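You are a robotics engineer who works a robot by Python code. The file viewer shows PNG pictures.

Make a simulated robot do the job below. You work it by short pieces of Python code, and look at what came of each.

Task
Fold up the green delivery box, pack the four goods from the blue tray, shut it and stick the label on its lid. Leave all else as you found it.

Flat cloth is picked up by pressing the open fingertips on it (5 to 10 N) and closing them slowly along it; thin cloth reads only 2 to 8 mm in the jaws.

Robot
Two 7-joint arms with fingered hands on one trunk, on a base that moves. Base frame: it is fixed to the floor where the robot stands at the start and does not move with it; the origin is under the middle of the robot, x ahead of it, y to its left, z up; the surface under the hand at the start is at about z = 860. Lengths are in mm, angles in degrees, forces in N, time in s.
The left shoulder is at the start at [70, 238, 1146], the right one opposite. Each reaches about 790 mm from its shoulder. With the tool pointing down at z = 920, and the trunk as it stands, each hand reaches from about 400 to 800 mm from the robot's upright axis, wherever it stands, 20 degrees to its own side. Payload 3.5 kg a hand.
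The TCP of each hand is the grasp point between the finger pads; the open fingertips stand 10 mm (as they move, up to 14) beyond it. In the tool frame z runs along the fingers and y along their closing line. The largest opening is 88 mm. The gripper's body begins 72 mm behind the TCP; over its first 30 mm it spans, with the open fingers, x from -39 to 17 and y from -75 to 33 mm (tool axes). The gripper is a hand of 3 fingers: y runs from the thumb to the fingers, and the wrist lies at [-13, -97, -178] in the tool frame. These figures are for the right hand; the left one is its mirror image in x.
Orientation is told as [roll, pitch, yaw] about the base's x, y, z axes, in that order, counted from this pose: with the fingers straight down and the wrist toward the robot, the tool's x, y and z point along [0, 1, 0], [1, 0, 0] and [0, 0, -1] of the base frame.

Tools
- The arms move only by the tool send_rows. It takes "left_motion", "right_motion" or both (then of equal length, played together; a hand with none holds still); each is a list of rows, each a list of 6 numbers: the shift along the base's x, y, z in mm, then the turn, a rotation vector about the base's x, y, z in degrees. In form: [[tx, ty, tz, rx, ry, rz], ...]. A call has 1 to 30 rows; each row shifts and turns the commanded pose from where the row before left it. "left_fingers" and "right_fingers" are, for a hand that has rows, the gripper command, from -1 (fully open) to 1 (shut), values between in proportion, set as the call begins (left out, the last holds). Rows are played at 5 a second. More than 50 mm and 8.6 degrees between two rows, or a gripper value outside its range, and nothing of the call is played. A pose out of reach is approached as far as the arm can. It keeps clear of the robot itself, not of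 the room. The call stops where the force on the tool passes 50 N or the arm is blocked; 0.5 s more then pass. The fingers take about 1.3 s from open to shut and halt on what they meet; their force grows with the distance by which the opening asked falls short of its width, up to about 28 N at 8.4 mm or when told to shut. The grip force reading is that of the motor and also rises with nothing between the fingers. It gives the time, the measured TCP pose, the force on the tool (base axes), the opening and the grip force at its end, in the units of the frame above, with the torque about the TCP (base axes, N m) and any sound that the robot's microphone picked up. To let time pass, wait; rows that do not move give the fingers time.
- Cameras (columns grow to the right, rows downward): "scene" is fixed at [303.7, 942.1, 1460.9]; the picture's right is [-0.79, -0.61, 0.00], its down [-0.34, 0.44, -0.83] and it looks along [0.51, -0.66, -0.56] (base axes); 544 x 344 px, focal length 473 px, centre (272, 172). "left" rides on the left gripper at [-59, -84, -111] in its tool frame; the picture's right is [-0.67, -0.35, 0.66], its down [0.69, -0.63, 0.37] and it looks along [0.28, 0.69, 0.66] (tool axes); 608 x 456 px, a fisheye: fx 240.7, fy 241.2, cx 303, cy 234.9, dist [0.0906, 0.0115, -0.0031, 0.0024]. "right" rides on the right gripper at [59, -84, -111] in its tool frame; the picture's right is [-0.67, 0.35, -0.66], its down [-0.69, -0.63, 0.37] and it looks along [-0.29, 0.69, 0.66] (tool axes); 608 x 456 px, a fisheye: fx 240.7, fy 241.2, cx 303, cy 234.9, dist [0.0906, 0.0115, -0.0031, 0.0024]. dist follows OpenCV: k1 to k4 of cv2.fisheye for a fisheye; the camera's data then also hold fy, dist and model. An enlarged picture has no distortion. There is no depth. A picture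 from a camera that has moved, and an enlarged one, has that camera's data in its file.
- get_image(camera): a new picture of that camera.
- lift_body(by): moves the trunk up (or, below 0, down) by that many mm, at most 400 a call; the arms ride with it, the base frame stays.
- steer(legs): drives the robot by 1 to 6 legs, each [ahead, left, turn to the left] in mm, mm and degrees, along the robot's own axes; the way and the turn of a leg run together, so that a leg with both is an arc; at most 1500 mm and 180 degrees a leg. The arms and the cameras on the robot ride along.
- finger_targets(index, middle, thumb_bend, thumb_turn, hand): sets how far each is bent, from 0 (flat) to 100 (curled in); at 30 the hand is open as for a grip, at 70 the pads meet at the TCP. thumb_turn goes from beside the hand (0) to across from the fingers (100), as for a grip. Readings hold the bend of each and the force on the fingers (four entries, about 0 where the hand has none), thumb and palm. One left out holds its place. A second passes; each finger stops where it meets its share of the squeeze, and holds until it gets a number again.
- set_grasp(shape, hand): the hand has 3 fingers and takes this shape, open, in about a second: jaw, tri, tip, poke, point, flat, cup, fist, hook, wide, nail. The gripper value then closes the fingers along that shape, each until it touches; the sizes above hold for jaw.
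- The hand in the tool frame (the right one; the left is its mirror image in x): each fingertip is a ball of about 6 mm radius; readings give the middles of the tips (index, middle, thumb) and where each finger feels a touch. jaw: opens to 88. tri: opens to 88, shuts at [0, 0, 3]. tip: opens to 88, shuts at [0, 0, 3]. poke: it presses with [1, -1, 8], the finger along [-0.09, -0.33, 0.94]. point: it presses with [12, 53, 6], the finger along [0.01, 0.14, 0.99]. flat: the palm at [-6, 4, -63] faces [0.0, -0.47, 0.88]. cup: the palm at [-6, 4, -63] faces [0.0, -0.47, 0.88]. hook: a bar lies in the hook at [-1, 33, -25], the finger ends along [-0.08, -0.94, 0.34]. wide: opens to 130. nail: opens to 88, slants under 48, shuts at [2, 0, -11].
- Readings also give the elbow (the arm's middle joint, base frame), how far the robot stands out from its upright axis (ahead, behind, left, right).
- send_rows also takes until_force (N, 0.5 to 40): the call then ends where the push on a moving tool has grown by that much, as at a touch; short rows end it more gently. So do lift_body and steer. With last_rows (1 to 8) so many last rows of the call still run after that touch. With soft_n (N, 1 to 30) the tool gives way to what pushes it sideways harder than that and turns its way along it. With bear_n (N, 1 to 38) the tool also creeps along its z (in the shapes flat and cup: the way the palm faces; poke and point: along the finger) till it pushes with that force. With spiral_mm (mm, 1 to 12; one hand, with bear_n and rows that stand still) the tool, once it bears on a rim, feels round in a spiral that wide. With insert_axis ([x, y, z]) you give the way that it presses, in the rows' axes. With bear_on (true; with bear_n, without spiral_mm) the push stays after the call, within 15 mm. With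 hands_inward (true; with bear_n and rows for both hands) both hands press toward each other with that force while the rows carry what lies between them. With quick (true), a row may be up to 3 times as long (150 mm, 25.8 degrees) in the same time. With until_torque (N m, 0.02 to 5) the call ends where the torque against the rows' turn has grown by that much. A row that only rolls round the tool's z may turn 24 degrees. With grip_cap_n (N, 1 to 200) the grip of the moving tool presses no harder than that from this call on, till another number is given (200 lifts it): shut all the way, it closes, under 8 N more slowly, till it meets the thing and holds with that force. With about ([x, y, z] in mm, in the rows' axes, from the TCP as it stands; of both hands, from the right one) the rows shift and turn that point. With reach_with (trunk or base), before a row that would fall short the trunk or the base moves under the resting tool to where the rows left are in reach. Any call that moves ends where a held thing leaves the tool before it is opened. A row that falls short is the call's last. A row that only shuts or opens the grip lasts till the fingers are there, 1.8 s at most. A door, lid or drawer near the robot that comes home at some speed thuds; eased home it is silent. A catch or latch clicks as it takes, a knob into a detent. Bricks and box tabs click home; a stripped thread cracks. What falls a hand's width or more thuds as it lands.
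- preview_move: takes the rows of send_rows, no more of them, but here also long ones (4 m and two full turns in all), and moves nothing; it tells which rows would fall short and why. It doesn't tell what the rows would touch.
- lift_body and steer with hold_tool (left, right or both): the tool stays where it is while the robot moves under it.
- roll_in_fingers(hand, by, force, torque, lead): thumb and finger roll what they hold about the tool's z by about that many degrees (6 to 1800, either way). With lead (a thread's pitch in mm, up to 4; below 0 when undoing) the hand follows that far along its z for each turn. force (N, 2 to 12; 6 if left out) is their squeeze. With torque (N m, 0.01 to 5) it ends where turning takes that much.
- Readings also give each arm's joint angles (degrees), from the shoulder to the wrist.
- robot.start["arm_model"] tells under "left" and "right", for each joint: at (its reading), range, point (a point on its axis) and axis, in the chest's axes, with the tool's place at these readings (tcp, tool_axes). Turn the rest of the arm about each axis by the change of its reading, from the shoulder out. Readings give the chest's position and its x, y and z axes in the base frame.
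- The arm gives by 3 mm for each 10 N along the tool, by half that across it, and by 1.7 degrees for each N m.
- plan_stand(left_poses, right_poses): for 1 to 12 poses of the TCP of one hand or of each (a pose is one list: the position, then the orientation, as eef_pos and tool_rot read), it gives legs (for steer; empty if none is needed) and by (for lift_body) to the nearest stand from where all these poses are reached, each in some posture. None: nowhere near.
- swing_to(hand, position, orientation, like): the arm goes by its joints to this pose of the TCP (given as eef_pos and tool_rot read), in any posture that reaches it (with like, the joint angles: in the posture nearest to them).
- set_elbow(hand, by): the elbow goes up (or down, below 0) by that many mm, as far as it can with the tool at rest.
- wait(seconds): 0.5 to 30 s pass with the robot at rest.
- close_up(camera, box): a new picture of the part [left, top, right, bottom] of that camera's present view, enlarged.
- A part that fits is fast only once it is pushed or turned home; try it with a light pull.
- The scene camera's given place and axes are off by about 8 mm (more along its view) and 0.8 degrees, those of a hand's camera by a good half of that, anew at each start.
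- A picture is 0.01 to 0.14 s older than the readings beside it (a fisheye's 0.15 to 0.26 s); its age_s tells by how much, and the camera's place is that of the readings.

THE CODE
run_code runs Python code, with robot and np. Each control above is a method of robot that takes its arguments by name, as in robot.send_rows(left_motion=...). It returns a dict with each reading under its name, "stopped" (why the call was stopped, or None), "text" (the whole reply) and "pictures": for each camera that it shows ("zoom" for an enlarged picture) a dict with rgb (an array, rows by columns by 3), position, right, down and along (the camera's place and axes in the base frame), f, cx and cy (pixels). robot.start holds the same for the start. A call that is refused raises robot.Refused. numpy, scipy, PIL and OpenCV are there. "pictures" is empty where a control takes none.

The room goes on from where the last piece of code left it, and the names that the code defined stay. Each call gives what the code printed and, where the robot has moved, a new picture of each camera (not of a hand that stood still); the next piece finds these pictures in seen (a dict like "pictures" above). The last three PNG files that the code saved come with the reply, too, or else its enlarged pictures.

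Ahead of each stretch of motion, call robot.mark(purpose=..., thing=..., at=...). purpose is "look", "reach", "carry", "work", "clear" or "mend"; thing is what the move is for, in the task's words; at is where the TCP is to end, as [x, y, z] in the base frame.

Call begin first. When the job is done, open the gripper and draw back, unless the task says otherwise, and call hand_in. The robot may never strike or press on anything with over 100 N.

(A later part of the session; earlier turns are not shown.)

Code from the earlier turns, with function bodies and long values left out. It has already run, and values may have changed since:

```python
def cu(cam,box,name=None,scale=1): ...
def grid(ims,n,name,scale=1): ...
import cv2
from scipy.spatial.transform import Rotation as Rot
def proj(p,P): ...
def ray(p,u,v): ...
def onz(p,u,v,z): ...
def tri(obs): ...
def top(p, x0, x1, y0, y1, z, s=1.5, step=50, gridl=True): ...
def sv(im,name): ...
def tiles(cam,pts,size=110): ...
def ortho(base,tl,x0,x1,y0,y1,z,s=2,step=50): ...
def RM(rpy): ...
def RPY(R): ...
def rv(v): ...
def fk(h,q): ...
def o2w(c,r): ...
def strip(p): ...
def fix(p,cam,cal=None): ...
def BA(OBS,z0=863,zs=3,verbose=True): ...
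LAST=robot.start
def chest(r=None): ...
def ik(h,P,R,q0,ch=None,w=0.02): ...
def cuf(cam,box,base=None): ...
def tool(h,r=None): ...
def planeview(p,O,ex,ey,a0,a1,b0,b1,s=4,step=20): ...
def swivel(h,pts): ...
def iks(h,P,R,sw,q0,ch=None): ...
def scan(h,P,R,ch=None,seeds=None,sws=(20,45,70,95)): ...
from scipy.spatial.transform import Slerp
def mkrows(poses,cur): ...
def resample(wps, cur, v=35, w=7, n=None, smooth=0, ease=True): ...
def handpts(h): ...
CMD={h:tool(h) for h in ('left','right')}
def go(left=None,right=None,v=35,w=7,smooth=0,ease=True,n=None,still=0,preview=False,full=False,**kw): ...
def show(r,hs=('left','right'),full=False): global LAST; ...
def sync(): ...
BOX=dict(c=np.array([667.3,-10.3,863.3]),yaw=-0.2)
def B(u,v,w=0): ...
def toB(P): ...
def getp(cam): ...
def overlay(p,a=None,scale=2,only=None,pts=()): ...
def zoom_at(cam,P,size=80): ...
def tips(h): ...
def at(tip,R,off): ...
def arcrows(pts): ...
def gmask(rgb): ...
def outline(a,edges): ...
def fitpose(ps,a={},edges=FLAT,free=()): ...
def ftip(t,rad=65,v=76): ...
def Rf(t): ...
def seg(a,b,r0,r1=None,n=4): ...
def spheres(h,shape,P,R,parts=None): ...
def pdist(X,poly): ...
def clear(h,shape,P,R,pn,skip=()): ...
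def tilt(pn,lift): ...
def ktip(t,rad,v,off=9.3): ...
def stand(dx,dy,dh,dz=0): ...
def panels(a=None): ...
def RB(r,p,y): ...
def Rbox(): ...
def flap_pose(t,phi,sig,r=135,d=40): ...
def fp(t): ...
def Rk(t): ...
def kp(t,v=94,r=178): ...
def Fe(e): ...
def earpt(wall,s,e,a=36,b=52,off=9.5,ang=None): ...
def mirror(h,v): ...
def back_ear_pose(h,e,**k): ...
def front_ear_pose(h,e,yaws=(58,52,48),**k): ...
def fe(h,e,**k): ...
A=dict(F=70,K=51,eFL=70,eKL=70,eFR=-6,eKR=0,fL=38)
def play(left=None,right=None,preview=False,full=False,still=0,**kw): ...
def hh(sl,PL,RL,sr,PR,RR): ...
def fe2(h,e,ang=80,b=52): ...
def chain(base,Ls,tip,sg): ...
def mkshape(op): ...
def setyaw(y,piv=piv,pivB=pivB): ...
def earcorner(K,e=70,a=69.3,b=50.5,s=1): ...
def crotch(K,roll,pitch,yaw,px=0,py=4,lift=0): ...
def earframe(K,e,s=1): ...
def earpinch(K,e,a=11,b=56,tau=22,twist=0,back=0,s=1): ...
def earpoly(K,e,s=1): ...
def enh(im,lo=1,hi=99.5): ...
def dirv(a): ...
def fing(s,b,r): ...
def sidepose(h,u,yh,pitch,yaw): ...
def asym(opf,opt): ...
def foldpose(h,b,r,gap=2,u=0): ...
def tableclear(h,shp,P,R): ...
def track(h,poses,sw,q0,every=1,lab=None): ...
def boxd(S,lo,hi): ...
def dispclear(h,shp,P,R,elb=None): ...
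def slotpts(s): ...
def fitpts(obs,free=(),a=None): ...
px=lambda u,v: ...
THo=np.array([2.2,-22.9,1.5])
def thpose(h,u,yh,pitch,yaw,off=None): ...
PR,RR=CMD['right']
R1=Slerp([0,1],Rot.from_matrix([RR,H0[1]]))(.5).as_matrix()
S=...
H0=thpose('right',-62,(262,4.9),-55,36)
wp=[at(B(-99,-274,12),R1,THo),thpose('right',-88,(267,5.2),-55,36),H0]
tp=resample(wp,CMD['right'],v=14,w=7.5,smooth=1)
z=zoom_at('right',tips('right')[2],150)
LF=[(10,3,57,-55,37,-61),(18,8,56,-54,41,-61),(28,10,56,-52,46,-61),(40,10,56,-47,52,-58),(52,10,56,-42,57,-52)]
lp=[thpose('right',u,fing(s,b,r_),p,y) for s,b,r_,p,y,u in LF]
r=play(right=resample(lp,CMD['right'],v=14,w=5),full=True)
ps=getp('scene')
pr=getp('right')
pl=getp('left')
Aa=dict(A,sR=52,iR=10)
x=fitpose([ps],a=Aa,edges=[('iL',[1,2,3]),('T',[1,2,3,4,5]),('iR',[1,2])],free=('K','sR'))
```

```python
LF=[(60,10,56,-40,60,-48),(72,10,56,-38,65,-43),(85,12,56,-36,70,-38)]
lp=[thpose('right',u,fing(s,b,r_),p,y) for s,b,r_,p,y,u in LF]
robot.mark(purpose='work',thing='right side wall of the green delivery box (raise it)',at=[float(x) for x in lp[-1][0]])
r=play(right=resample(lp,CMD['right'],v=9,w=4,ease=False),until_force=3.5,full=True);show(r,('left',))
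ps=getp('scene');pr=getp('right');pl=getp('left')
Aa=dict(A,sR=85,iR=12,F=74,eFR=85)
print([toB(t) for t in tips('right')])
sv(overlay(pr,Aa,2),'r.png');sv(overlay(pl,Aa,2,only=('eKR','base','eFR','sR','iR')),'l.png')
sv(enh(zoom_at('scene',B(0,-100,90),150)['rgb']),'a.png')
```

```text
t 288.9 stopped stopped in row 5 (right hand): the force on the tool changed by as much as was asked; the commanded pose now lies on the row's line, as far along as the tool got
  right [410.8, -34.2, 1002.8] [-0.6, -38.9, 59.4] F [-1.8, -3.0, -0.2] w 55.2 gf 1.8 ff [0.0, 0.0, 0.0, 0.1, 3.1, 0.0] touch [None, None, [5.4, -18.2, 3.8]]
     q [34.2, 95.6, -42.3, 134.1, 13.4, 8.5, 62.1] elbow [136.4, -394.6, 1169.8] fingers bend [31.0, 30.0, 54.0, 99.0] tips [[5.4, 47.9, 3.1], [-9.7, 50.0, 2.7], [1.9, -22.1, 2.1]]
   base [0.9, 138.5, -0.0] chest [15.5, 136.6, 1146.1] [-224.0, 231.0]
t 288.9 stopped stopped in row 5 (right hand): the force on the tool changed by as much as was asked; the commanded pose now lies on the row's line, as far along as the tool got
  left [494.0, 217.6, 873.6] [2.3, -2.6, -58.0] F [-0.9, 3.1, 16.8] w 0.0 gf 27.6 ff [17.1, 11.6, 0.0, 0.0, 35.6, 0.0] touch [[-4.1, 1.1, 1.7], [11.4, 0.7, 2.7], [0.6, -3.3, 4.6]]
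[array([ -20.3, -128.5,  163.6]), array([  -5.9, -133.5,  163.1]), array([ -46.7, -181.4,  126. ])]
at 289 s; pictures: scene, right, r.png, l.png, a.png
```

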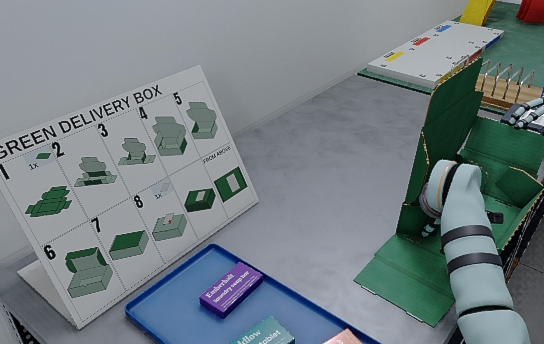

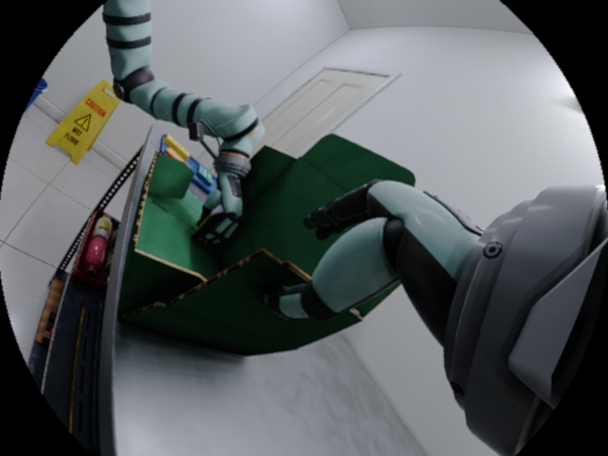

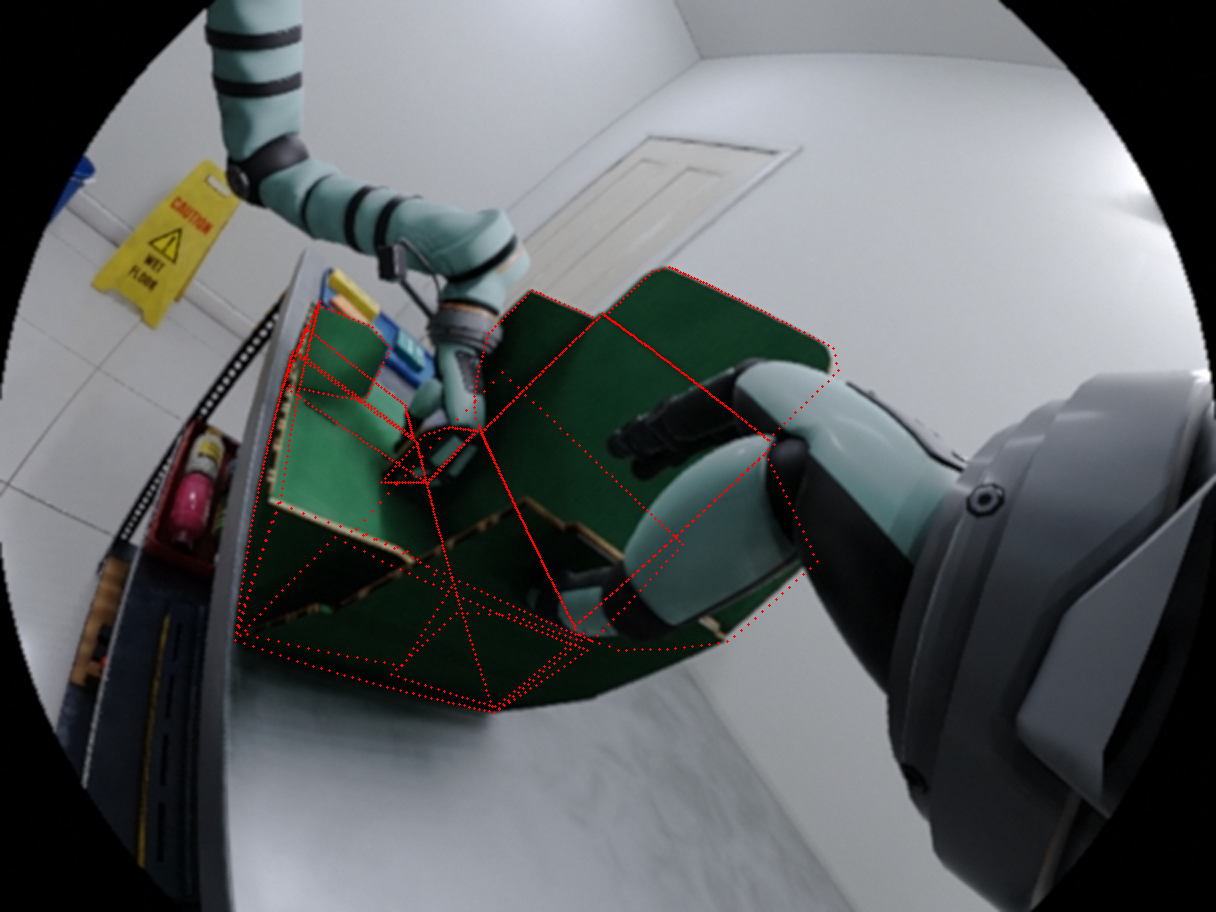

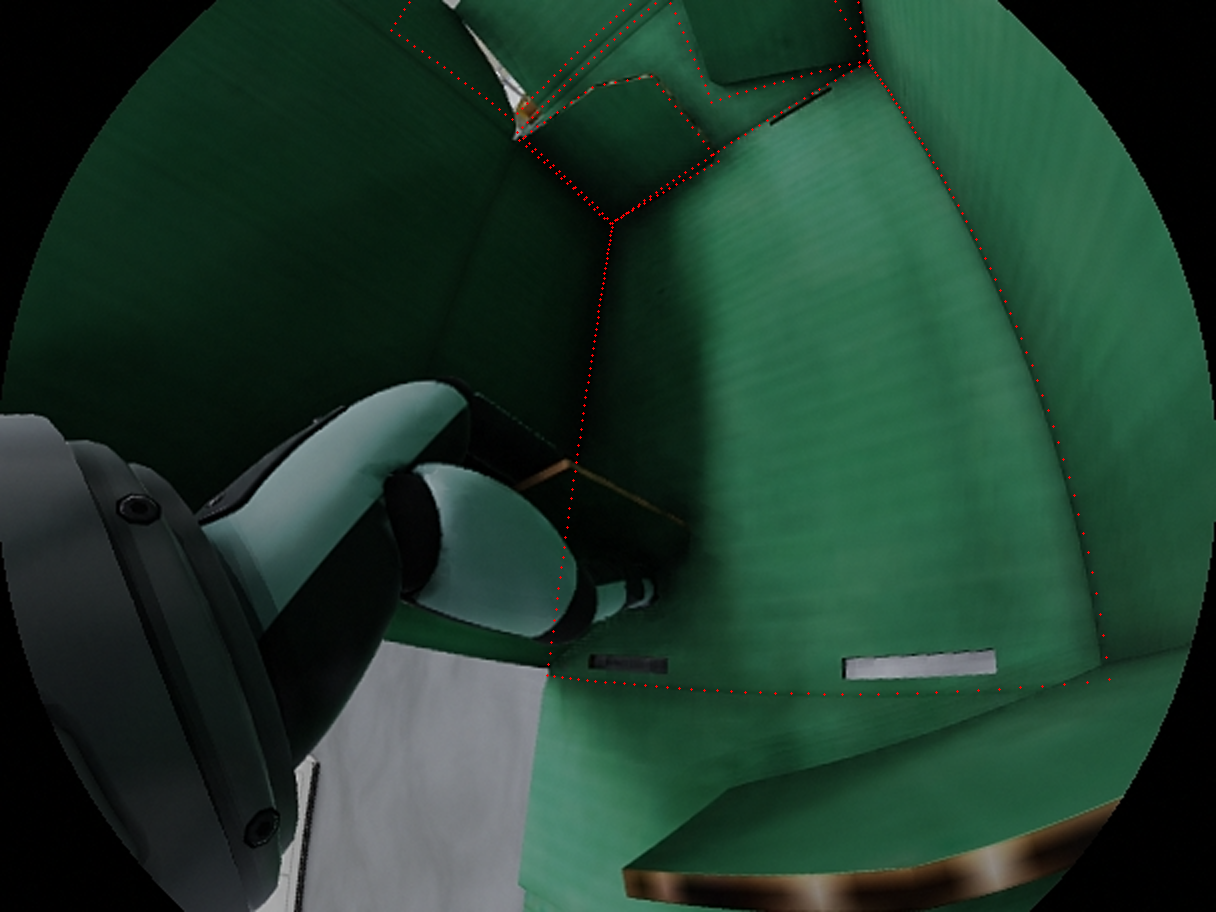

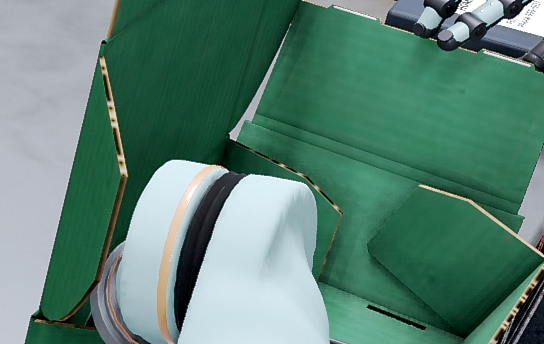

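```python
z=zoom_at('right',B(74,-178,140),75);sv(enh(z['rgb']),'a.png')
z=zoom_at('scene',B(74,-178,140),70);sv(cv2.resize(enh(z['rgb']),None,fx=2,fy=2,interpolation=cv2.INTER_CUBIC),'b.png')
x=fitpose([ps],a=dict(Aa,sR=62),edges=[('iL',[1,2,3]),('T',[1,2,3,4,5]),('iR',[1,2])],free=('K','sR'))
```

```text
pose [456.27, 130.05, -2.84, 92.16, 55.01] inliers 93 of 103
at 289 s; pictures: a.png, b.png
```

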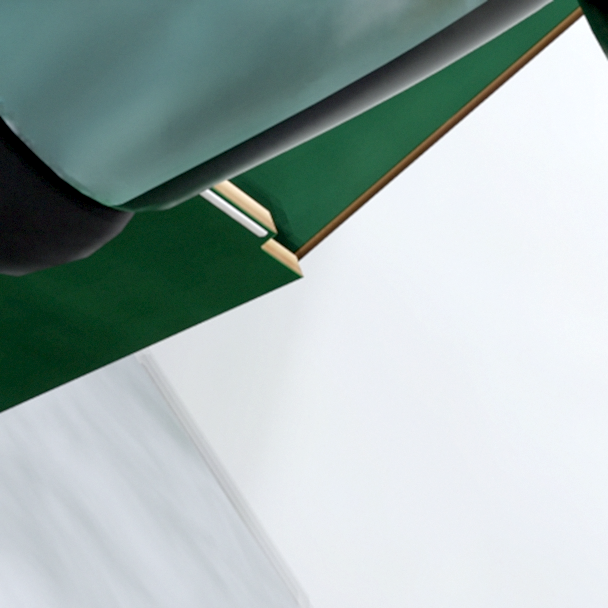

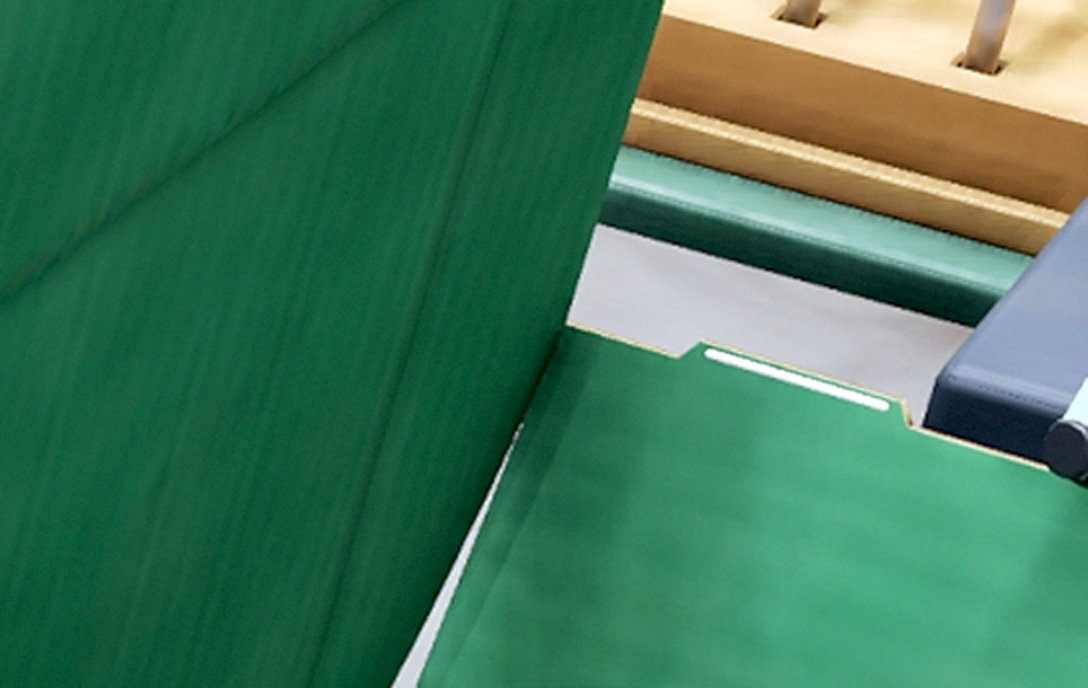

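```python
sync();PL,RL=CMD['left'];PR,RR=CMD['right']
up=Rbox()@np.array([0.9,0,8.3]);bk=Rbox()@np.array([0,-5,-2.])
robot.mark(purpose='mend',thing='back wall of the green delivery box (lean it back to free the side wall)',at=[float(x) for x in PL+[0,0,4]])
r=show(robot.send_rows(left_motion=[[0.]*6]+[[*map(float,up/3),0,0,0]]*3,right_motion=[[*map(float,bk),0,0,0]]+[[0.]*6]*3),full=True)
ps=getp('scene');pr=getp('right');pl=getp('left')
x=fitpose([ps],a=dict(Aa,sR=55,K=88),edges=[('iL',[1,2,3]),('T',[1,2,3,4,5]),('iR',[1,2])],free=('K','sR'))
z=zoom_at('right',B(74,-178,140),90);sv(enh(z['rgb']),'a.png')
sv(overlay(pl,dict(Aa,K=x[3],sR=x[4]),2,only=('eKR','base','eFR','sR','iR')),'l.png')
```

```text
t 290.8 stopped None
  left [494.5, 218.7, 876.9] [2.0, -2.4, -58.0] F [0.5, 1.3, 1.5] w 0.0 gf 27.9 ff [16.9, 10.6, 0.0, 0.0, 28.1, 0.0] touch [[-5.5, 1.1, 1.6], [8.8, 1.3, 3.5], [1.3, -1.7, 1.1]]
     q [43.1, 35.3, -30.4, 108.4, 80.2, -88.3, 19.8] elbow [260.4, 509.3, 953.1] jaw bend [71.0, 71.0, 70.0, 100.0] tips [[-5.4, 3.4, 2.2], [9.8, 4.0, 3.3], [0.9, -6.2, 3.2]]
  right [411.3, -36.1, 999.2] [-0.6, -38.9, 59.9] F [0.4, -0.5, -0.4] w 47.9 gf 0.5 ff [0.0, 0.1, 0.0, 0.0, 0.8, 0.0] touch [None, None, [5.7, -9.5, 0.3]]
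     q [32.6, 95.9, -41.3, 133.7, 13.2, 10.3, 60.9] elbow [127.5, -396.5, 1168.3] fingers bend [31.0, 30.0, 52.0, 99.0] tips [[5.4, 47.9, 3.1], [-9.7, 50.0, 2.7], [3.1, -14.8, -1.5]]
   base [0.9, 138.5, -0.0] chest [18.2, 137.1, 1145.7] [-224.0, 231.0]
pose [455.95, 130.08, -2.76, 89.54, 61.3] inliers 85 of 104
at 291 s; pictures: scene, right, a.png, l.png
```

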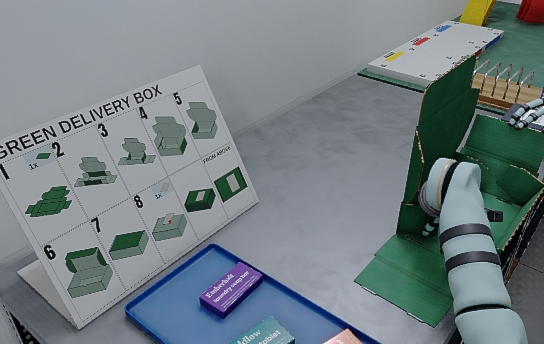

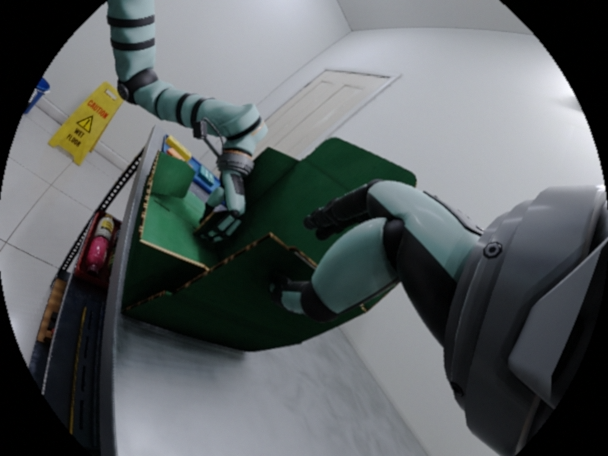

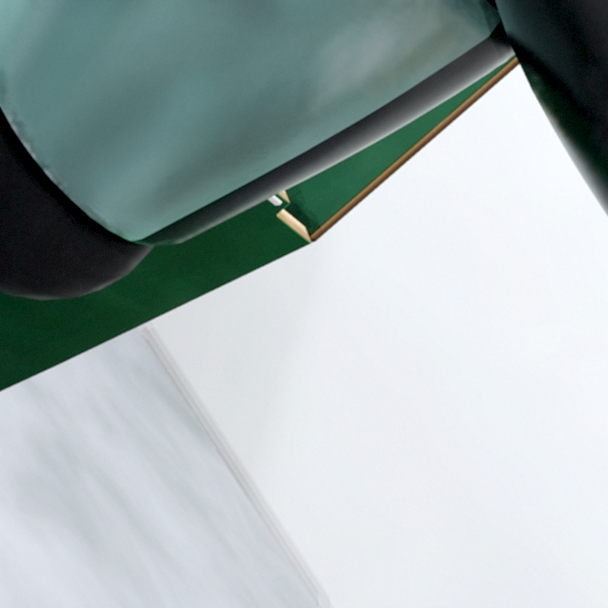

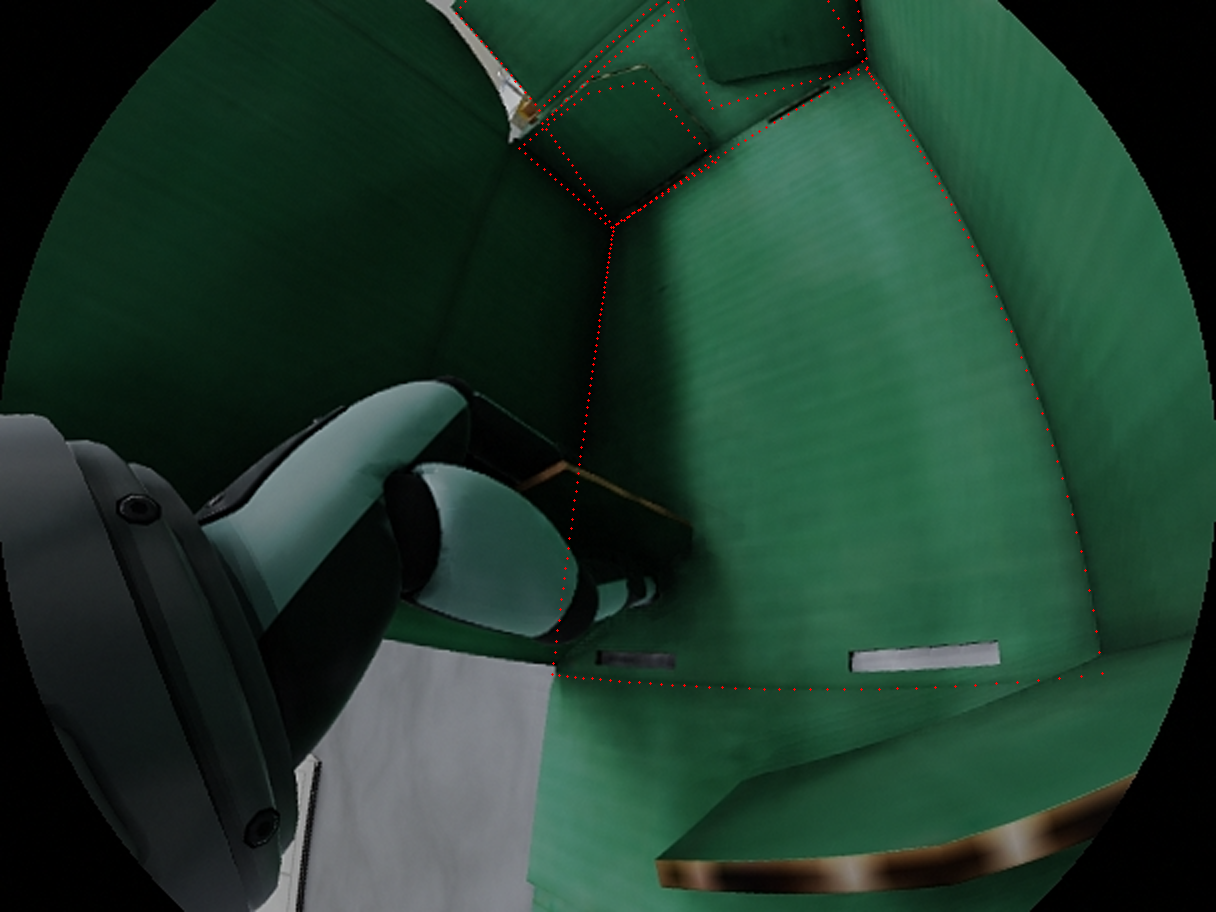

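```python
sync();THo=np.array(LAST['right_fingertips'][2]);print(toB(tips('right')[2]),fing(62,10,56))
LF=[(67,10,55,-38,63,-44),(76,10,52,-37,67,-41),(87,12,49,-36,70,-38)]
lp=[thpose('right',u,fing(s,b,r_),p,y) for s,b,r_,p,y,u in LF]
Rp=[CMD['right']]+resample(lp,CMD['right'],v=9,w=4,ease=False)
Lp=[(CMD['left'][0]+[0,0,1.4],CMD['left'][1])]
robot.mark(purpose='work',thing='right side wall of the green delivery box (raise it)',at=[float(x) for x in lp[-1][0]])
r=play(left=Lp,right=Rp,until_force=2.5,full=True)
ps=getp('scene');pr=getp('right');pl=getp('left')
print([toB(t) for t in tips('right')])
x=fitpose([ps],a=dict(Aa,sR=85,K=88),edges=[('iL',[1,2,3]),('T',[1,2,3,4,5])],free=('K',))
Aa=dict(A,sR=86,iR=12,F=74,eFR=85,K=x[3],eKR=90)
sv(overlay(pr,Aa,2),'r.png');sv(overlay(pl,Aa,2,only=('eKR','base','eFR','sR','iR')),'l.png')
sv(enh(zoom_at('scene',B(0,-100,90),150)['rgb']),'a.png')
```

```text
[ -45.8 -178.4  129.5] [185.8 123.1]
t 293.6 stopped None
  left [495.0, 219.2, 876.8] [2.0, -2.2, -58.1] F [0.0, 0.0, 0.7] w 0.0 gf 28.1 ff [16.7, 10.7, 0.0, 0.0, 28.1, 0.0] touch [[-5.0, 1.5, 2.4], [9.5, 1.0, 3.5], [0.8, -2.4, 2.1]]
     q [43.2, 35.4, -30.4, 108.4, 80.3, -88.3, 19.9] elbow [259.5, 511.1, 955.4] jaw bend [71.0, 71.0, 70.0, 100.0] tips [[-5.4, 3.4, 2.2], [9.8, 4.0, 3.3], [1.0, -5.0, 3.1]]
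  right [420.3, 15.9, 1000.0] [0.4, -35.7, 66.5] F [0.1, -0.1, 0.3] w 44.6 gf 0.4 ff [0.0, 0.0, 0.0, 0.1, 0.7, 0.1] touch [None, None, [8.1, -10.8, 2.1]]
     q [68.2, 89.2, -74.4, 131.5, -0.4, 8.3, 77.7] elbow [193.8, -378.9, 1181.2] fingers bend [31.0, 30.0, 50.0, 99.0] tips [[5.4, 47.9, 3.1], [-9.7, 50.0, 2.7], [3.9, -12.1, -4.8]]
   base [0.9, 138.5, -0.0] chest [18.6, 137.3, 1145.7] [-224.0, 231.0]
[array([-18.8, -74.2, 158.5]), array([ -3.9, -77.4, 157.7]), array([ -38.1, -126.7,  135.4])]
pose [458.57, 128.24, -1.86, 89.21] inliers 69 of 77
at 294 s; pictures: scene, right, r.png, l.png, a.png
```

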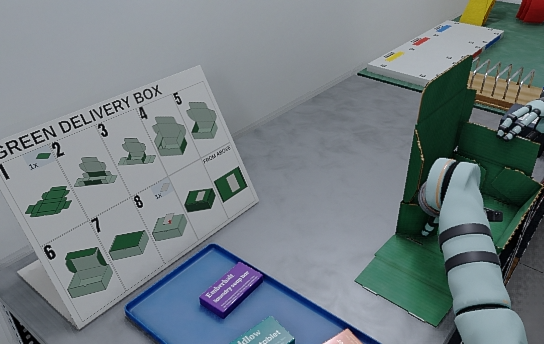

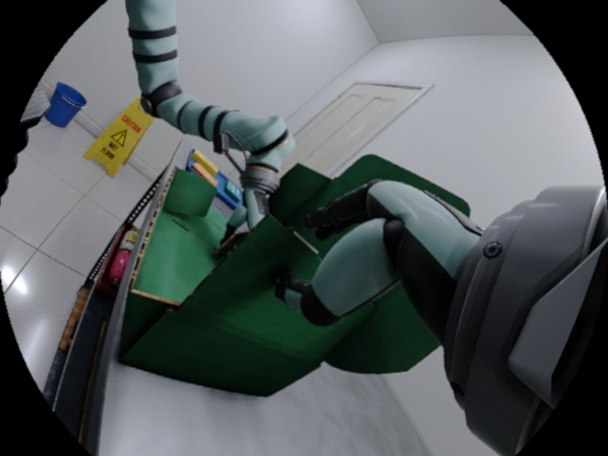

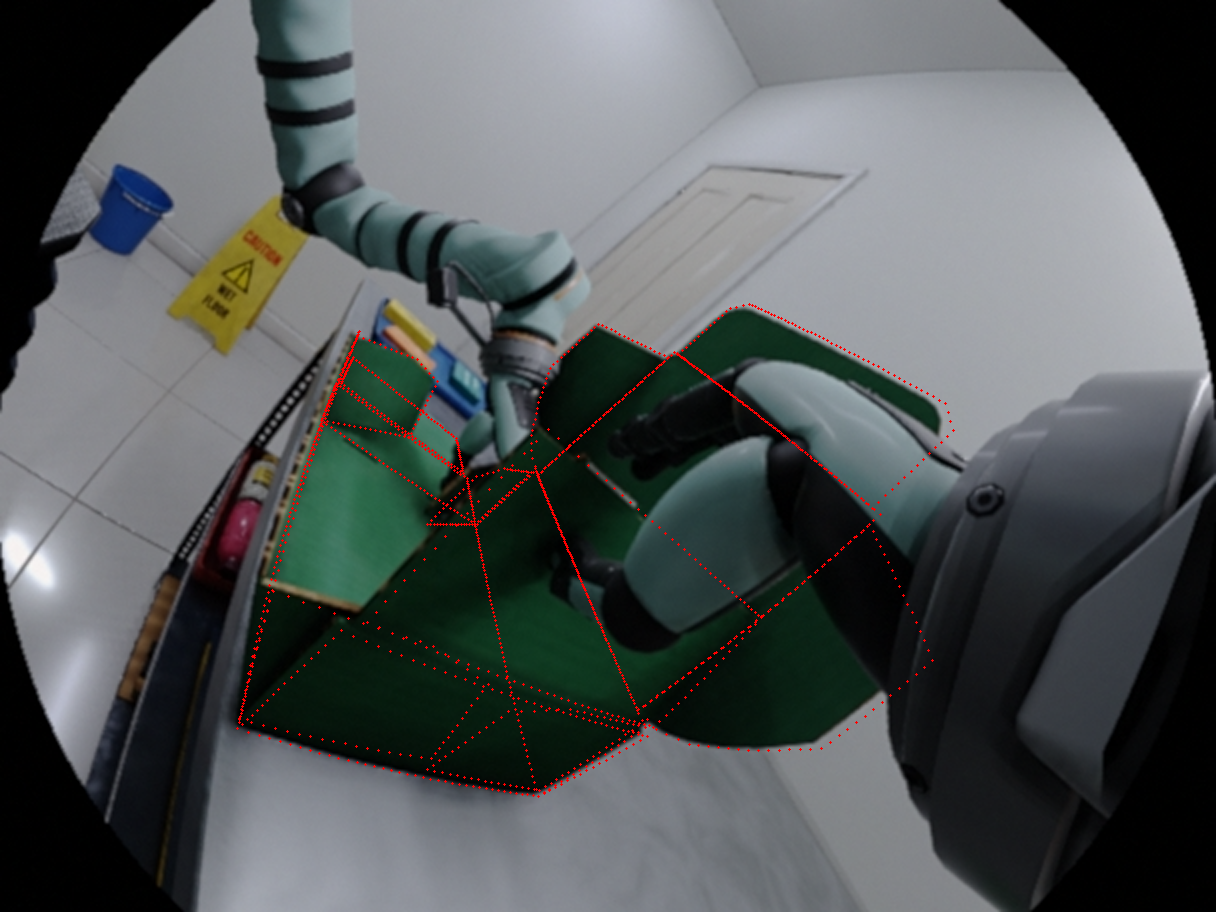

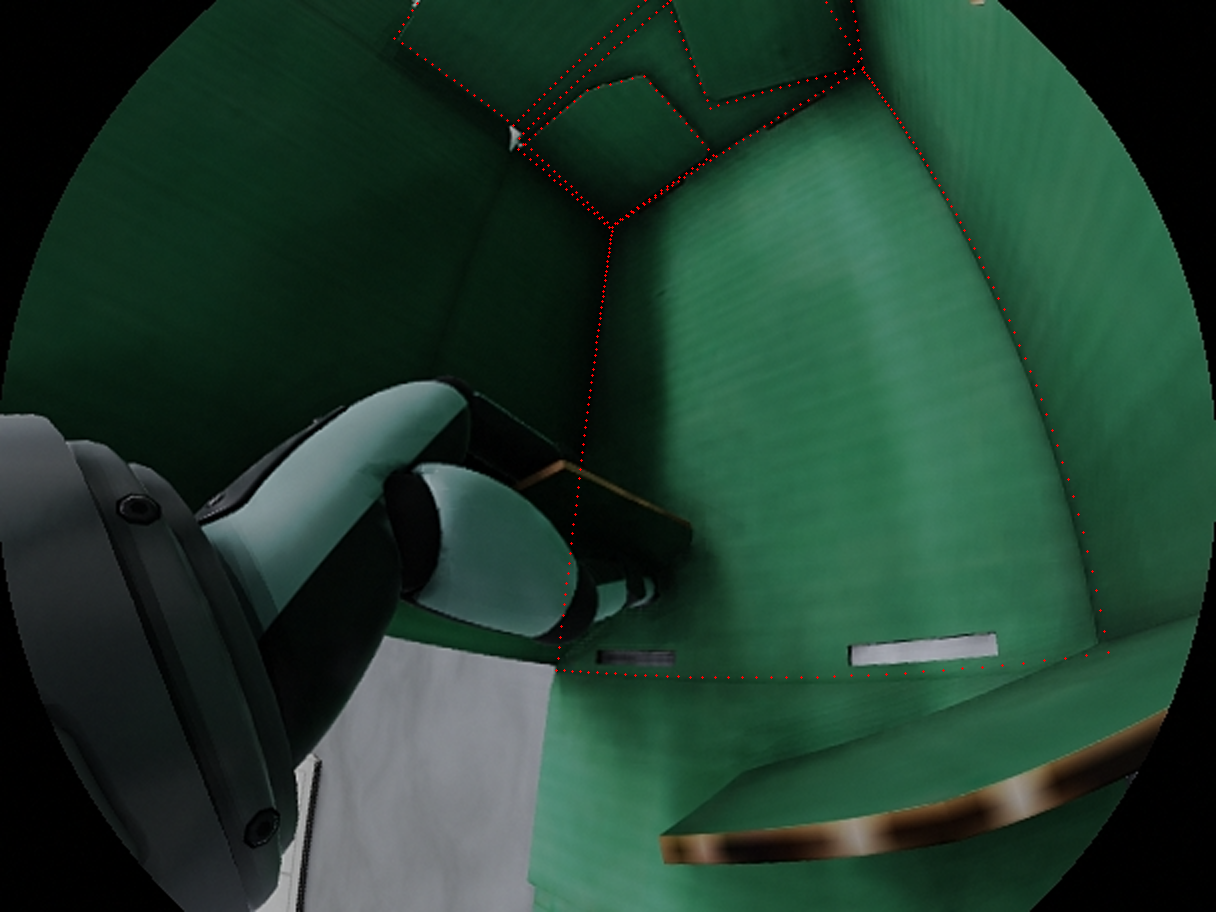

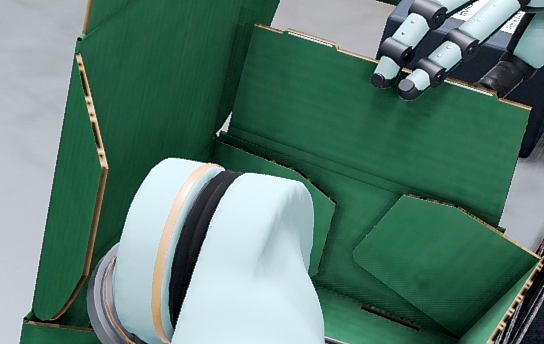

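```python
obs=[(pl,lambda a:B(-59,116.5),px(996,644)),(pl,lambda a:B(-25.5,116.5),px(849,656)),(pl,lambda a:B(25.5,116.5),px(676,659)),(pl,lambda a:B(59,116.5),px(597,657))]
c1=(BOX['c'].copy(),BOX['yaw']);_=fitpts(obs)
BOX['c']=(BOX['c']+c1[0])/2;BOX['yaw']=(BOX['yaw']+c1[1])/2;print(BOX)
A.update(K=89,F=74,eKR=88,eFR=75)
sync()
T30=np.array([0,-21,3.]);F30=np.array([-2,21,3.])
wp=[thpose('right',u,fing(s,b,r_),p,y,T30) for s,b,r_,p,y,u in ((76,9,52,-37,67,-41),(63,6,54,-39,62,-46),(51,4,55,-41,58,-50),(40,2,56,-42,55,-52))]
def fpose(h,u,yh,pitch,yaw,off):
    sg=1 if h=='left' else -1
    return at(B(u,sg*yh[0],yh[1]),RB(0,pitch,-sg*yaw),off)
S50=sidepose('right',-34,fing(50,5,56),-44,58)
wp+=[fpose('right',-38,(240,122),-42,54,F30),fpose('right',-42,(260,106),-42,53,F30),fpose('right',-44,(254,86),-43,55,F30),S50]
tp=resample(wp,CMD['right'],v=18,w=6,smooth=1)
for P,R in tp:
    c=clear('right','o30',P,R,panels(dict(A,sR=42,iR=2)));print('th',toB(P+R@T30),'f',toB(P+R@F30),tableclear('right','o30',P,R),dispclear('right','o30',P,R),{k:v for k,v in c.items() if v[0]!='table' and v[1]<25})
play(right=tp,preview=True)
```

```text
pose [458.59, 129.64, -2.28] res [0.6, -0.0, -0.4, -0.1, -0.0, 0.1, -0.5, -0.1]
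{'c': array([458.6, 128.9, 863.3]), 'yaw': np.float64(-2.067566892031436)}
th [ -41.2 -139.8  126.5] f [ -24.4 -107.3  147.3] 124 (134, 140) {}
th [ -41.6 -154.1  128.1] f [ -24.4 -122.2  149.4] 125 (130, 134) {}
th [ -43.5 -170.2  125.5] f [ -25.  -139.5  147.5] 123 (122, 123) {}
th [ -45.9 -185.8  119.6] f [ -26.3 -156.3  142.2] 117 (114, 111) {}
th [ -48.1 -200.5  111.5] f [ -27.6 -172.1  134.7] 109 (103, 98) {'th': ('iR', 16)}
th [ -50.  -214.1  101.4] f [ -28.7 -186.9  125.3] 99 (89, 85) {'th': ('iR', 0)}
th [ -51.8 -227.2   92.3] f [ -29.8 -200.8  116.5] 90 (77, 75) {'mid': ('iR', 22), 'th': ('iR', -4)}
th [ -54.5 -241.    89.4] f [ -32.  -215.2  113.8] 87 (70, 70) {'idx': ('iR', 16), 'mid': ('iR', 10), 'th': ('iR', 8)}
th [ -58.1 -255.9   91.9] f [ -35.5 -230.3  116.3] 89 (70, 69) {'idx': ('iR', 7), 'mid': ('iR', 2), 'th': ('iR', 16)}
th [ -61.8 -270.4   90.7] f [ -38.9 -245.   115.1] 88 (69, 64) {'idx': ('iR', 3), 'mid': ('iR', 7)}
th [ -64.6 -279.8   81.2] f [ -41.4 -254.7  105.6] 79 (58, 53) {'idx': ('iR', 7), 'mid': ('iR', 14)}
th [ -65.9 -278.4   69. ] f [ -43.5 -252.9   93.8] 66 (49, 40) {'idx': ('iR', 3), 'mid': ('iR', 11)}
th [ -66.6 -269.    62.2] f [ -45.4 -242.9   87.5] 59 (41, 34) {'idx': ('iR', -4), 'mid': ('iR', 3)}
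th [ -67.2 -259.2   60.8] f [ -46.7 -232.9   86.4] 58 (39, 34) {'idx': ('iR', -8), 'mid': ('iR', -5)}
14 rows: every row is in reach
right fingertips at the last pose, as now bent (base frame): [[407.0, -83.0, 970.0], [419.0, -89.0, 972.0], [381.0, -123.0, 935.0]]
at 294 s; pictures: scene
```

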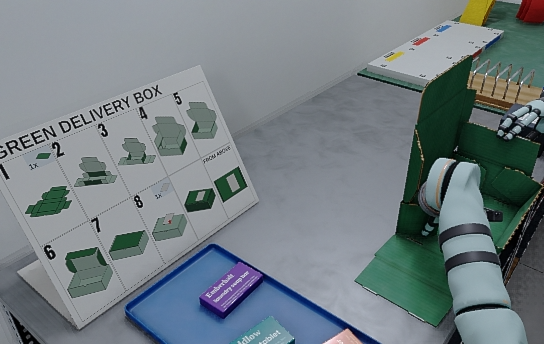

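```python
wp=[thpose('right',u,fing(s,b,r_),p,y,T30) for s,b,r_,p,y,u in ((76,9,54,-37,67,-41),(63,6,56,-39,62,-46),(51,4,58,-41,58,-50),(39,2,62,-42,55,-52))]
wp+=[fpose('right',-34,(232,134),-42,54,F30),fpose('right',-37,(256,122),-42,53,F30),fpose('right',-41,(273,100),-42,53,F30),fpose('right',-44,(262,78),-43,55,F30),S50]
tp=resample(wp,CMD['right'],v=18,w=6,smooth=1)
print([(min(v[1] for k,v in clear('right','o30',P,R,panels(dict(A,sR=42,iR=2))).items() if k in('idx','mid')),min(dispclear('right','o30',P,R))) for P,R in tp])
robot.mark(purpose='reach',thing='right side wall of the green delivery box (fingers behind it)',at=[float(x) for x in S50[0]])
r=play(right=tp,right_fingers=0.32,full=True)
ps=getp('scene');pr=getp('right')
x=fitpose([ps],a=dict(A,sR=44,iR=2),edges=[('iL',[1,2,3]),('T',[1,2,3,4,5]),('iR',[1,2])],free=('K','sR'))
print([toB(t) for t in tips('right')])
sv(overlay(pr,dict(A,K=x[3],sR=x[4],iR=2),2),'r.png')
```

```text
[(70, 135), (68, 131), (65, 124), (62, 113), (55, 100), (38, 87), (22, 78), (13, 74), (11, 78), (14, 76), (13, 64), (17, 50), (16, 37), (10, 28), (-2, 29), (-8, 34)]
t 297.2 stopped None
  right [390.5, -113.8, 937.6] [-0.3, -43.9, 56.2] F [0.3, -1.8, -0.3] w 28.3 gf 0.1 ff [0.3, 0.1, 0.0, 0.0, 0.0, 0.1] touch None
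     q [-4.0, 93.7, -20.6, 123.6, 19.3, 31.5, 31.7] elbow [76.0, -405.0, 1147.1] jaw bend [56.0, 56.0, 57.0, 100.0] tips [[5.3, 20.7, 3.6], [-9.0, 21.3, 4.2], [0.0, -22.1, 3.0]]
   base [0.9, 138.5, -0.0] chest [17.7, 136.9, 1145.7] [-224.0, 231.0]
pose [456.56, 128.33, -2.6, 88.09, 44.69] inliers 97 of 103
[array([ -49.8, -226.7,   84.9]), array([ -36.9, -232.6,   82.9]), array([ -64.1, -257.6,   58.4])]
at 297 s; pictures: scene, right, r.png
```

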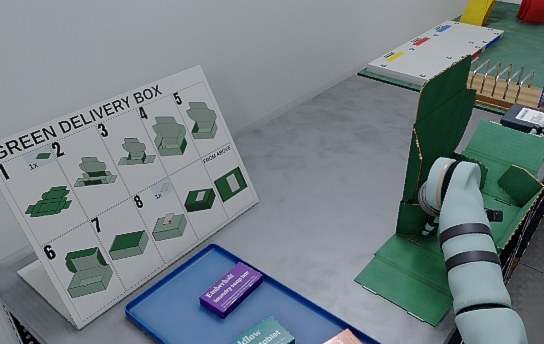

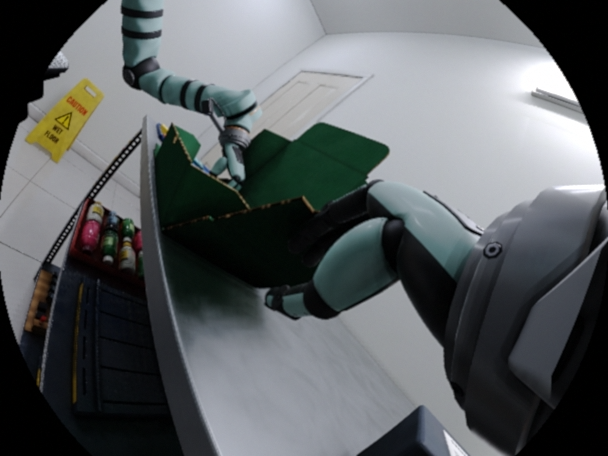

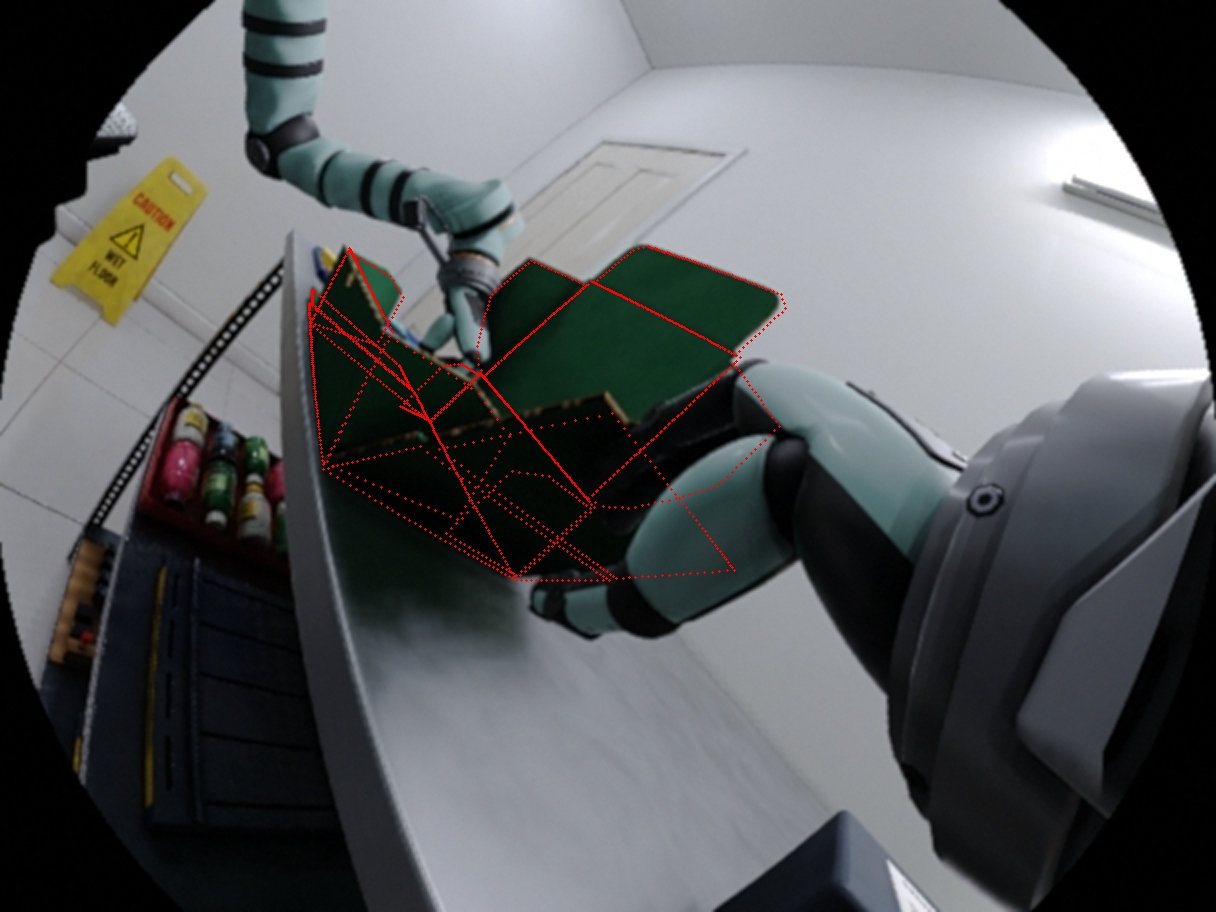

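```python
BOX['c'][:2]=[457.3,128.8];BOX['yaw']=-2.5
robot.mark(purpose='work',thing='right side wall of the green delivery box (raise it)',at=[float(x) for x in sidepose('right',0,fing(89,14,53),-45,90)[0]])
r=show(robot.finger_targets(hand='right',index=30,middle=30),('right',),full=True)
sync();print([toB(t) for t in tips('right')])
lp=[sidepose('right',u,fing(s,b,r_),p,y) for s,b,r_,u,p,y in ((60,7,56,-24,-42,70),(75,9,54,-10,-42,82),(89,14,53,0,-45,90))]
print([dispclear('right','asym',*p) for p in lp])
r=play(right=resample(lp,CMD['right'],v=9,w=4,ease=False),until_force=2.5,full=True);show(r,('left',))
ps=getp('scene');pr=getp('right');pl=getp('left')
print([toB(t) for t in tips('right')])
x=fitpose([ps],a=dict(A,sR=85,K=88),edges=[('iL',[1,2,3]),('T',[1,2,3,4,5])],free=('K',))
Aa=dict(A,sR=88,iR=13,F=74,eFR=88,K=x[3],eKR=90)
sv(overlay(pr,Aa,2),'r.png');sv(overlay(pl,Aa,2,only=('eKR','base','eFR','sR','iR')),'l.png')
```

```text
t 298.5 stopped None
  right [390.6, -114.2, 937.7] [-0.3, -43.9, 56.2] F [-0.2, -0.5, 0.0] w 54.4 gf 0.1 ff [0.0, 0.2, 0.1, 0.0, 0.0, 0.0] touch None
     q [-4.0, 93.7, -20.5, 123.6, 19.3, 31.6, 31.8] elbow [76.0, -405.0, 1147.1] fingers bend [32.0, 28.0, 49.0, 100.0] tips [[5.4, 47.4, 3.0], [-9.7, 52.9, 2.4], [0.0, -22.1, 3.0]]
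   base [0.9, 138.5, -0.0] chest [17.7, 136.8, 1145.7] [-224.0, 231.0]
[array([ -39.3, -210.3,  101.9]), array([ -23.8, -214.1,  103.8]), array([ -65.2, -258.4,   58.5])]
[(54, 56), (72, 70), (64, 65)]
t 303.5 stopped None
  right [448.2, -33.4, 969.7] [0.5, -45.4, 87.2] F [-0.7, -0.9, -0.3] w 56.4 gf 0.8 ff [0.0, 0.9, 0.0, 0.0, 0.0, 0.0] touch [None, [-6.7, 52.5, 10.5], None]
     q [47.0, 75.4, -51.4, 101.5, -27.6, 60.0, 64.6] elbow [206.3, -365.3, 1092.9] fingers bend [30.0, 30.0, 48.0, 100.0] tips [[5.2, 48.5, 1.9], [-8.4, 50.0, 4.1], [0.0, -22.1, 3.0]]
   base [0.9, 138.5, -0.0] chest [18.6, 137.0, 1145.7] [-224.0, 231.0]
t 303.5 stopped None
  left [495.9, 219.0, 875.3] [2.0, -2.2, -58.1] F [0.2, -0.1, 1.2] w 0.0 gf 28.0 ff [17.1, 10.1, 0.0, 0.0, 27.7, 0.0] touch [[-3.7, 0.9, 2.7], [8.9, 0.8, 2.3], [1.1, -2.2, 2.6]]
[array([  -5.6, -124.1,  136.4]), array([   7.6, -120.7,  133.8]), array([  -3.3, -177.6,   90.1])]
pose [460.66, 127.03, -1.01, 88.44] inliers 70 of 77
at 303 s; pictures: scene, right, r.png, l.png
```

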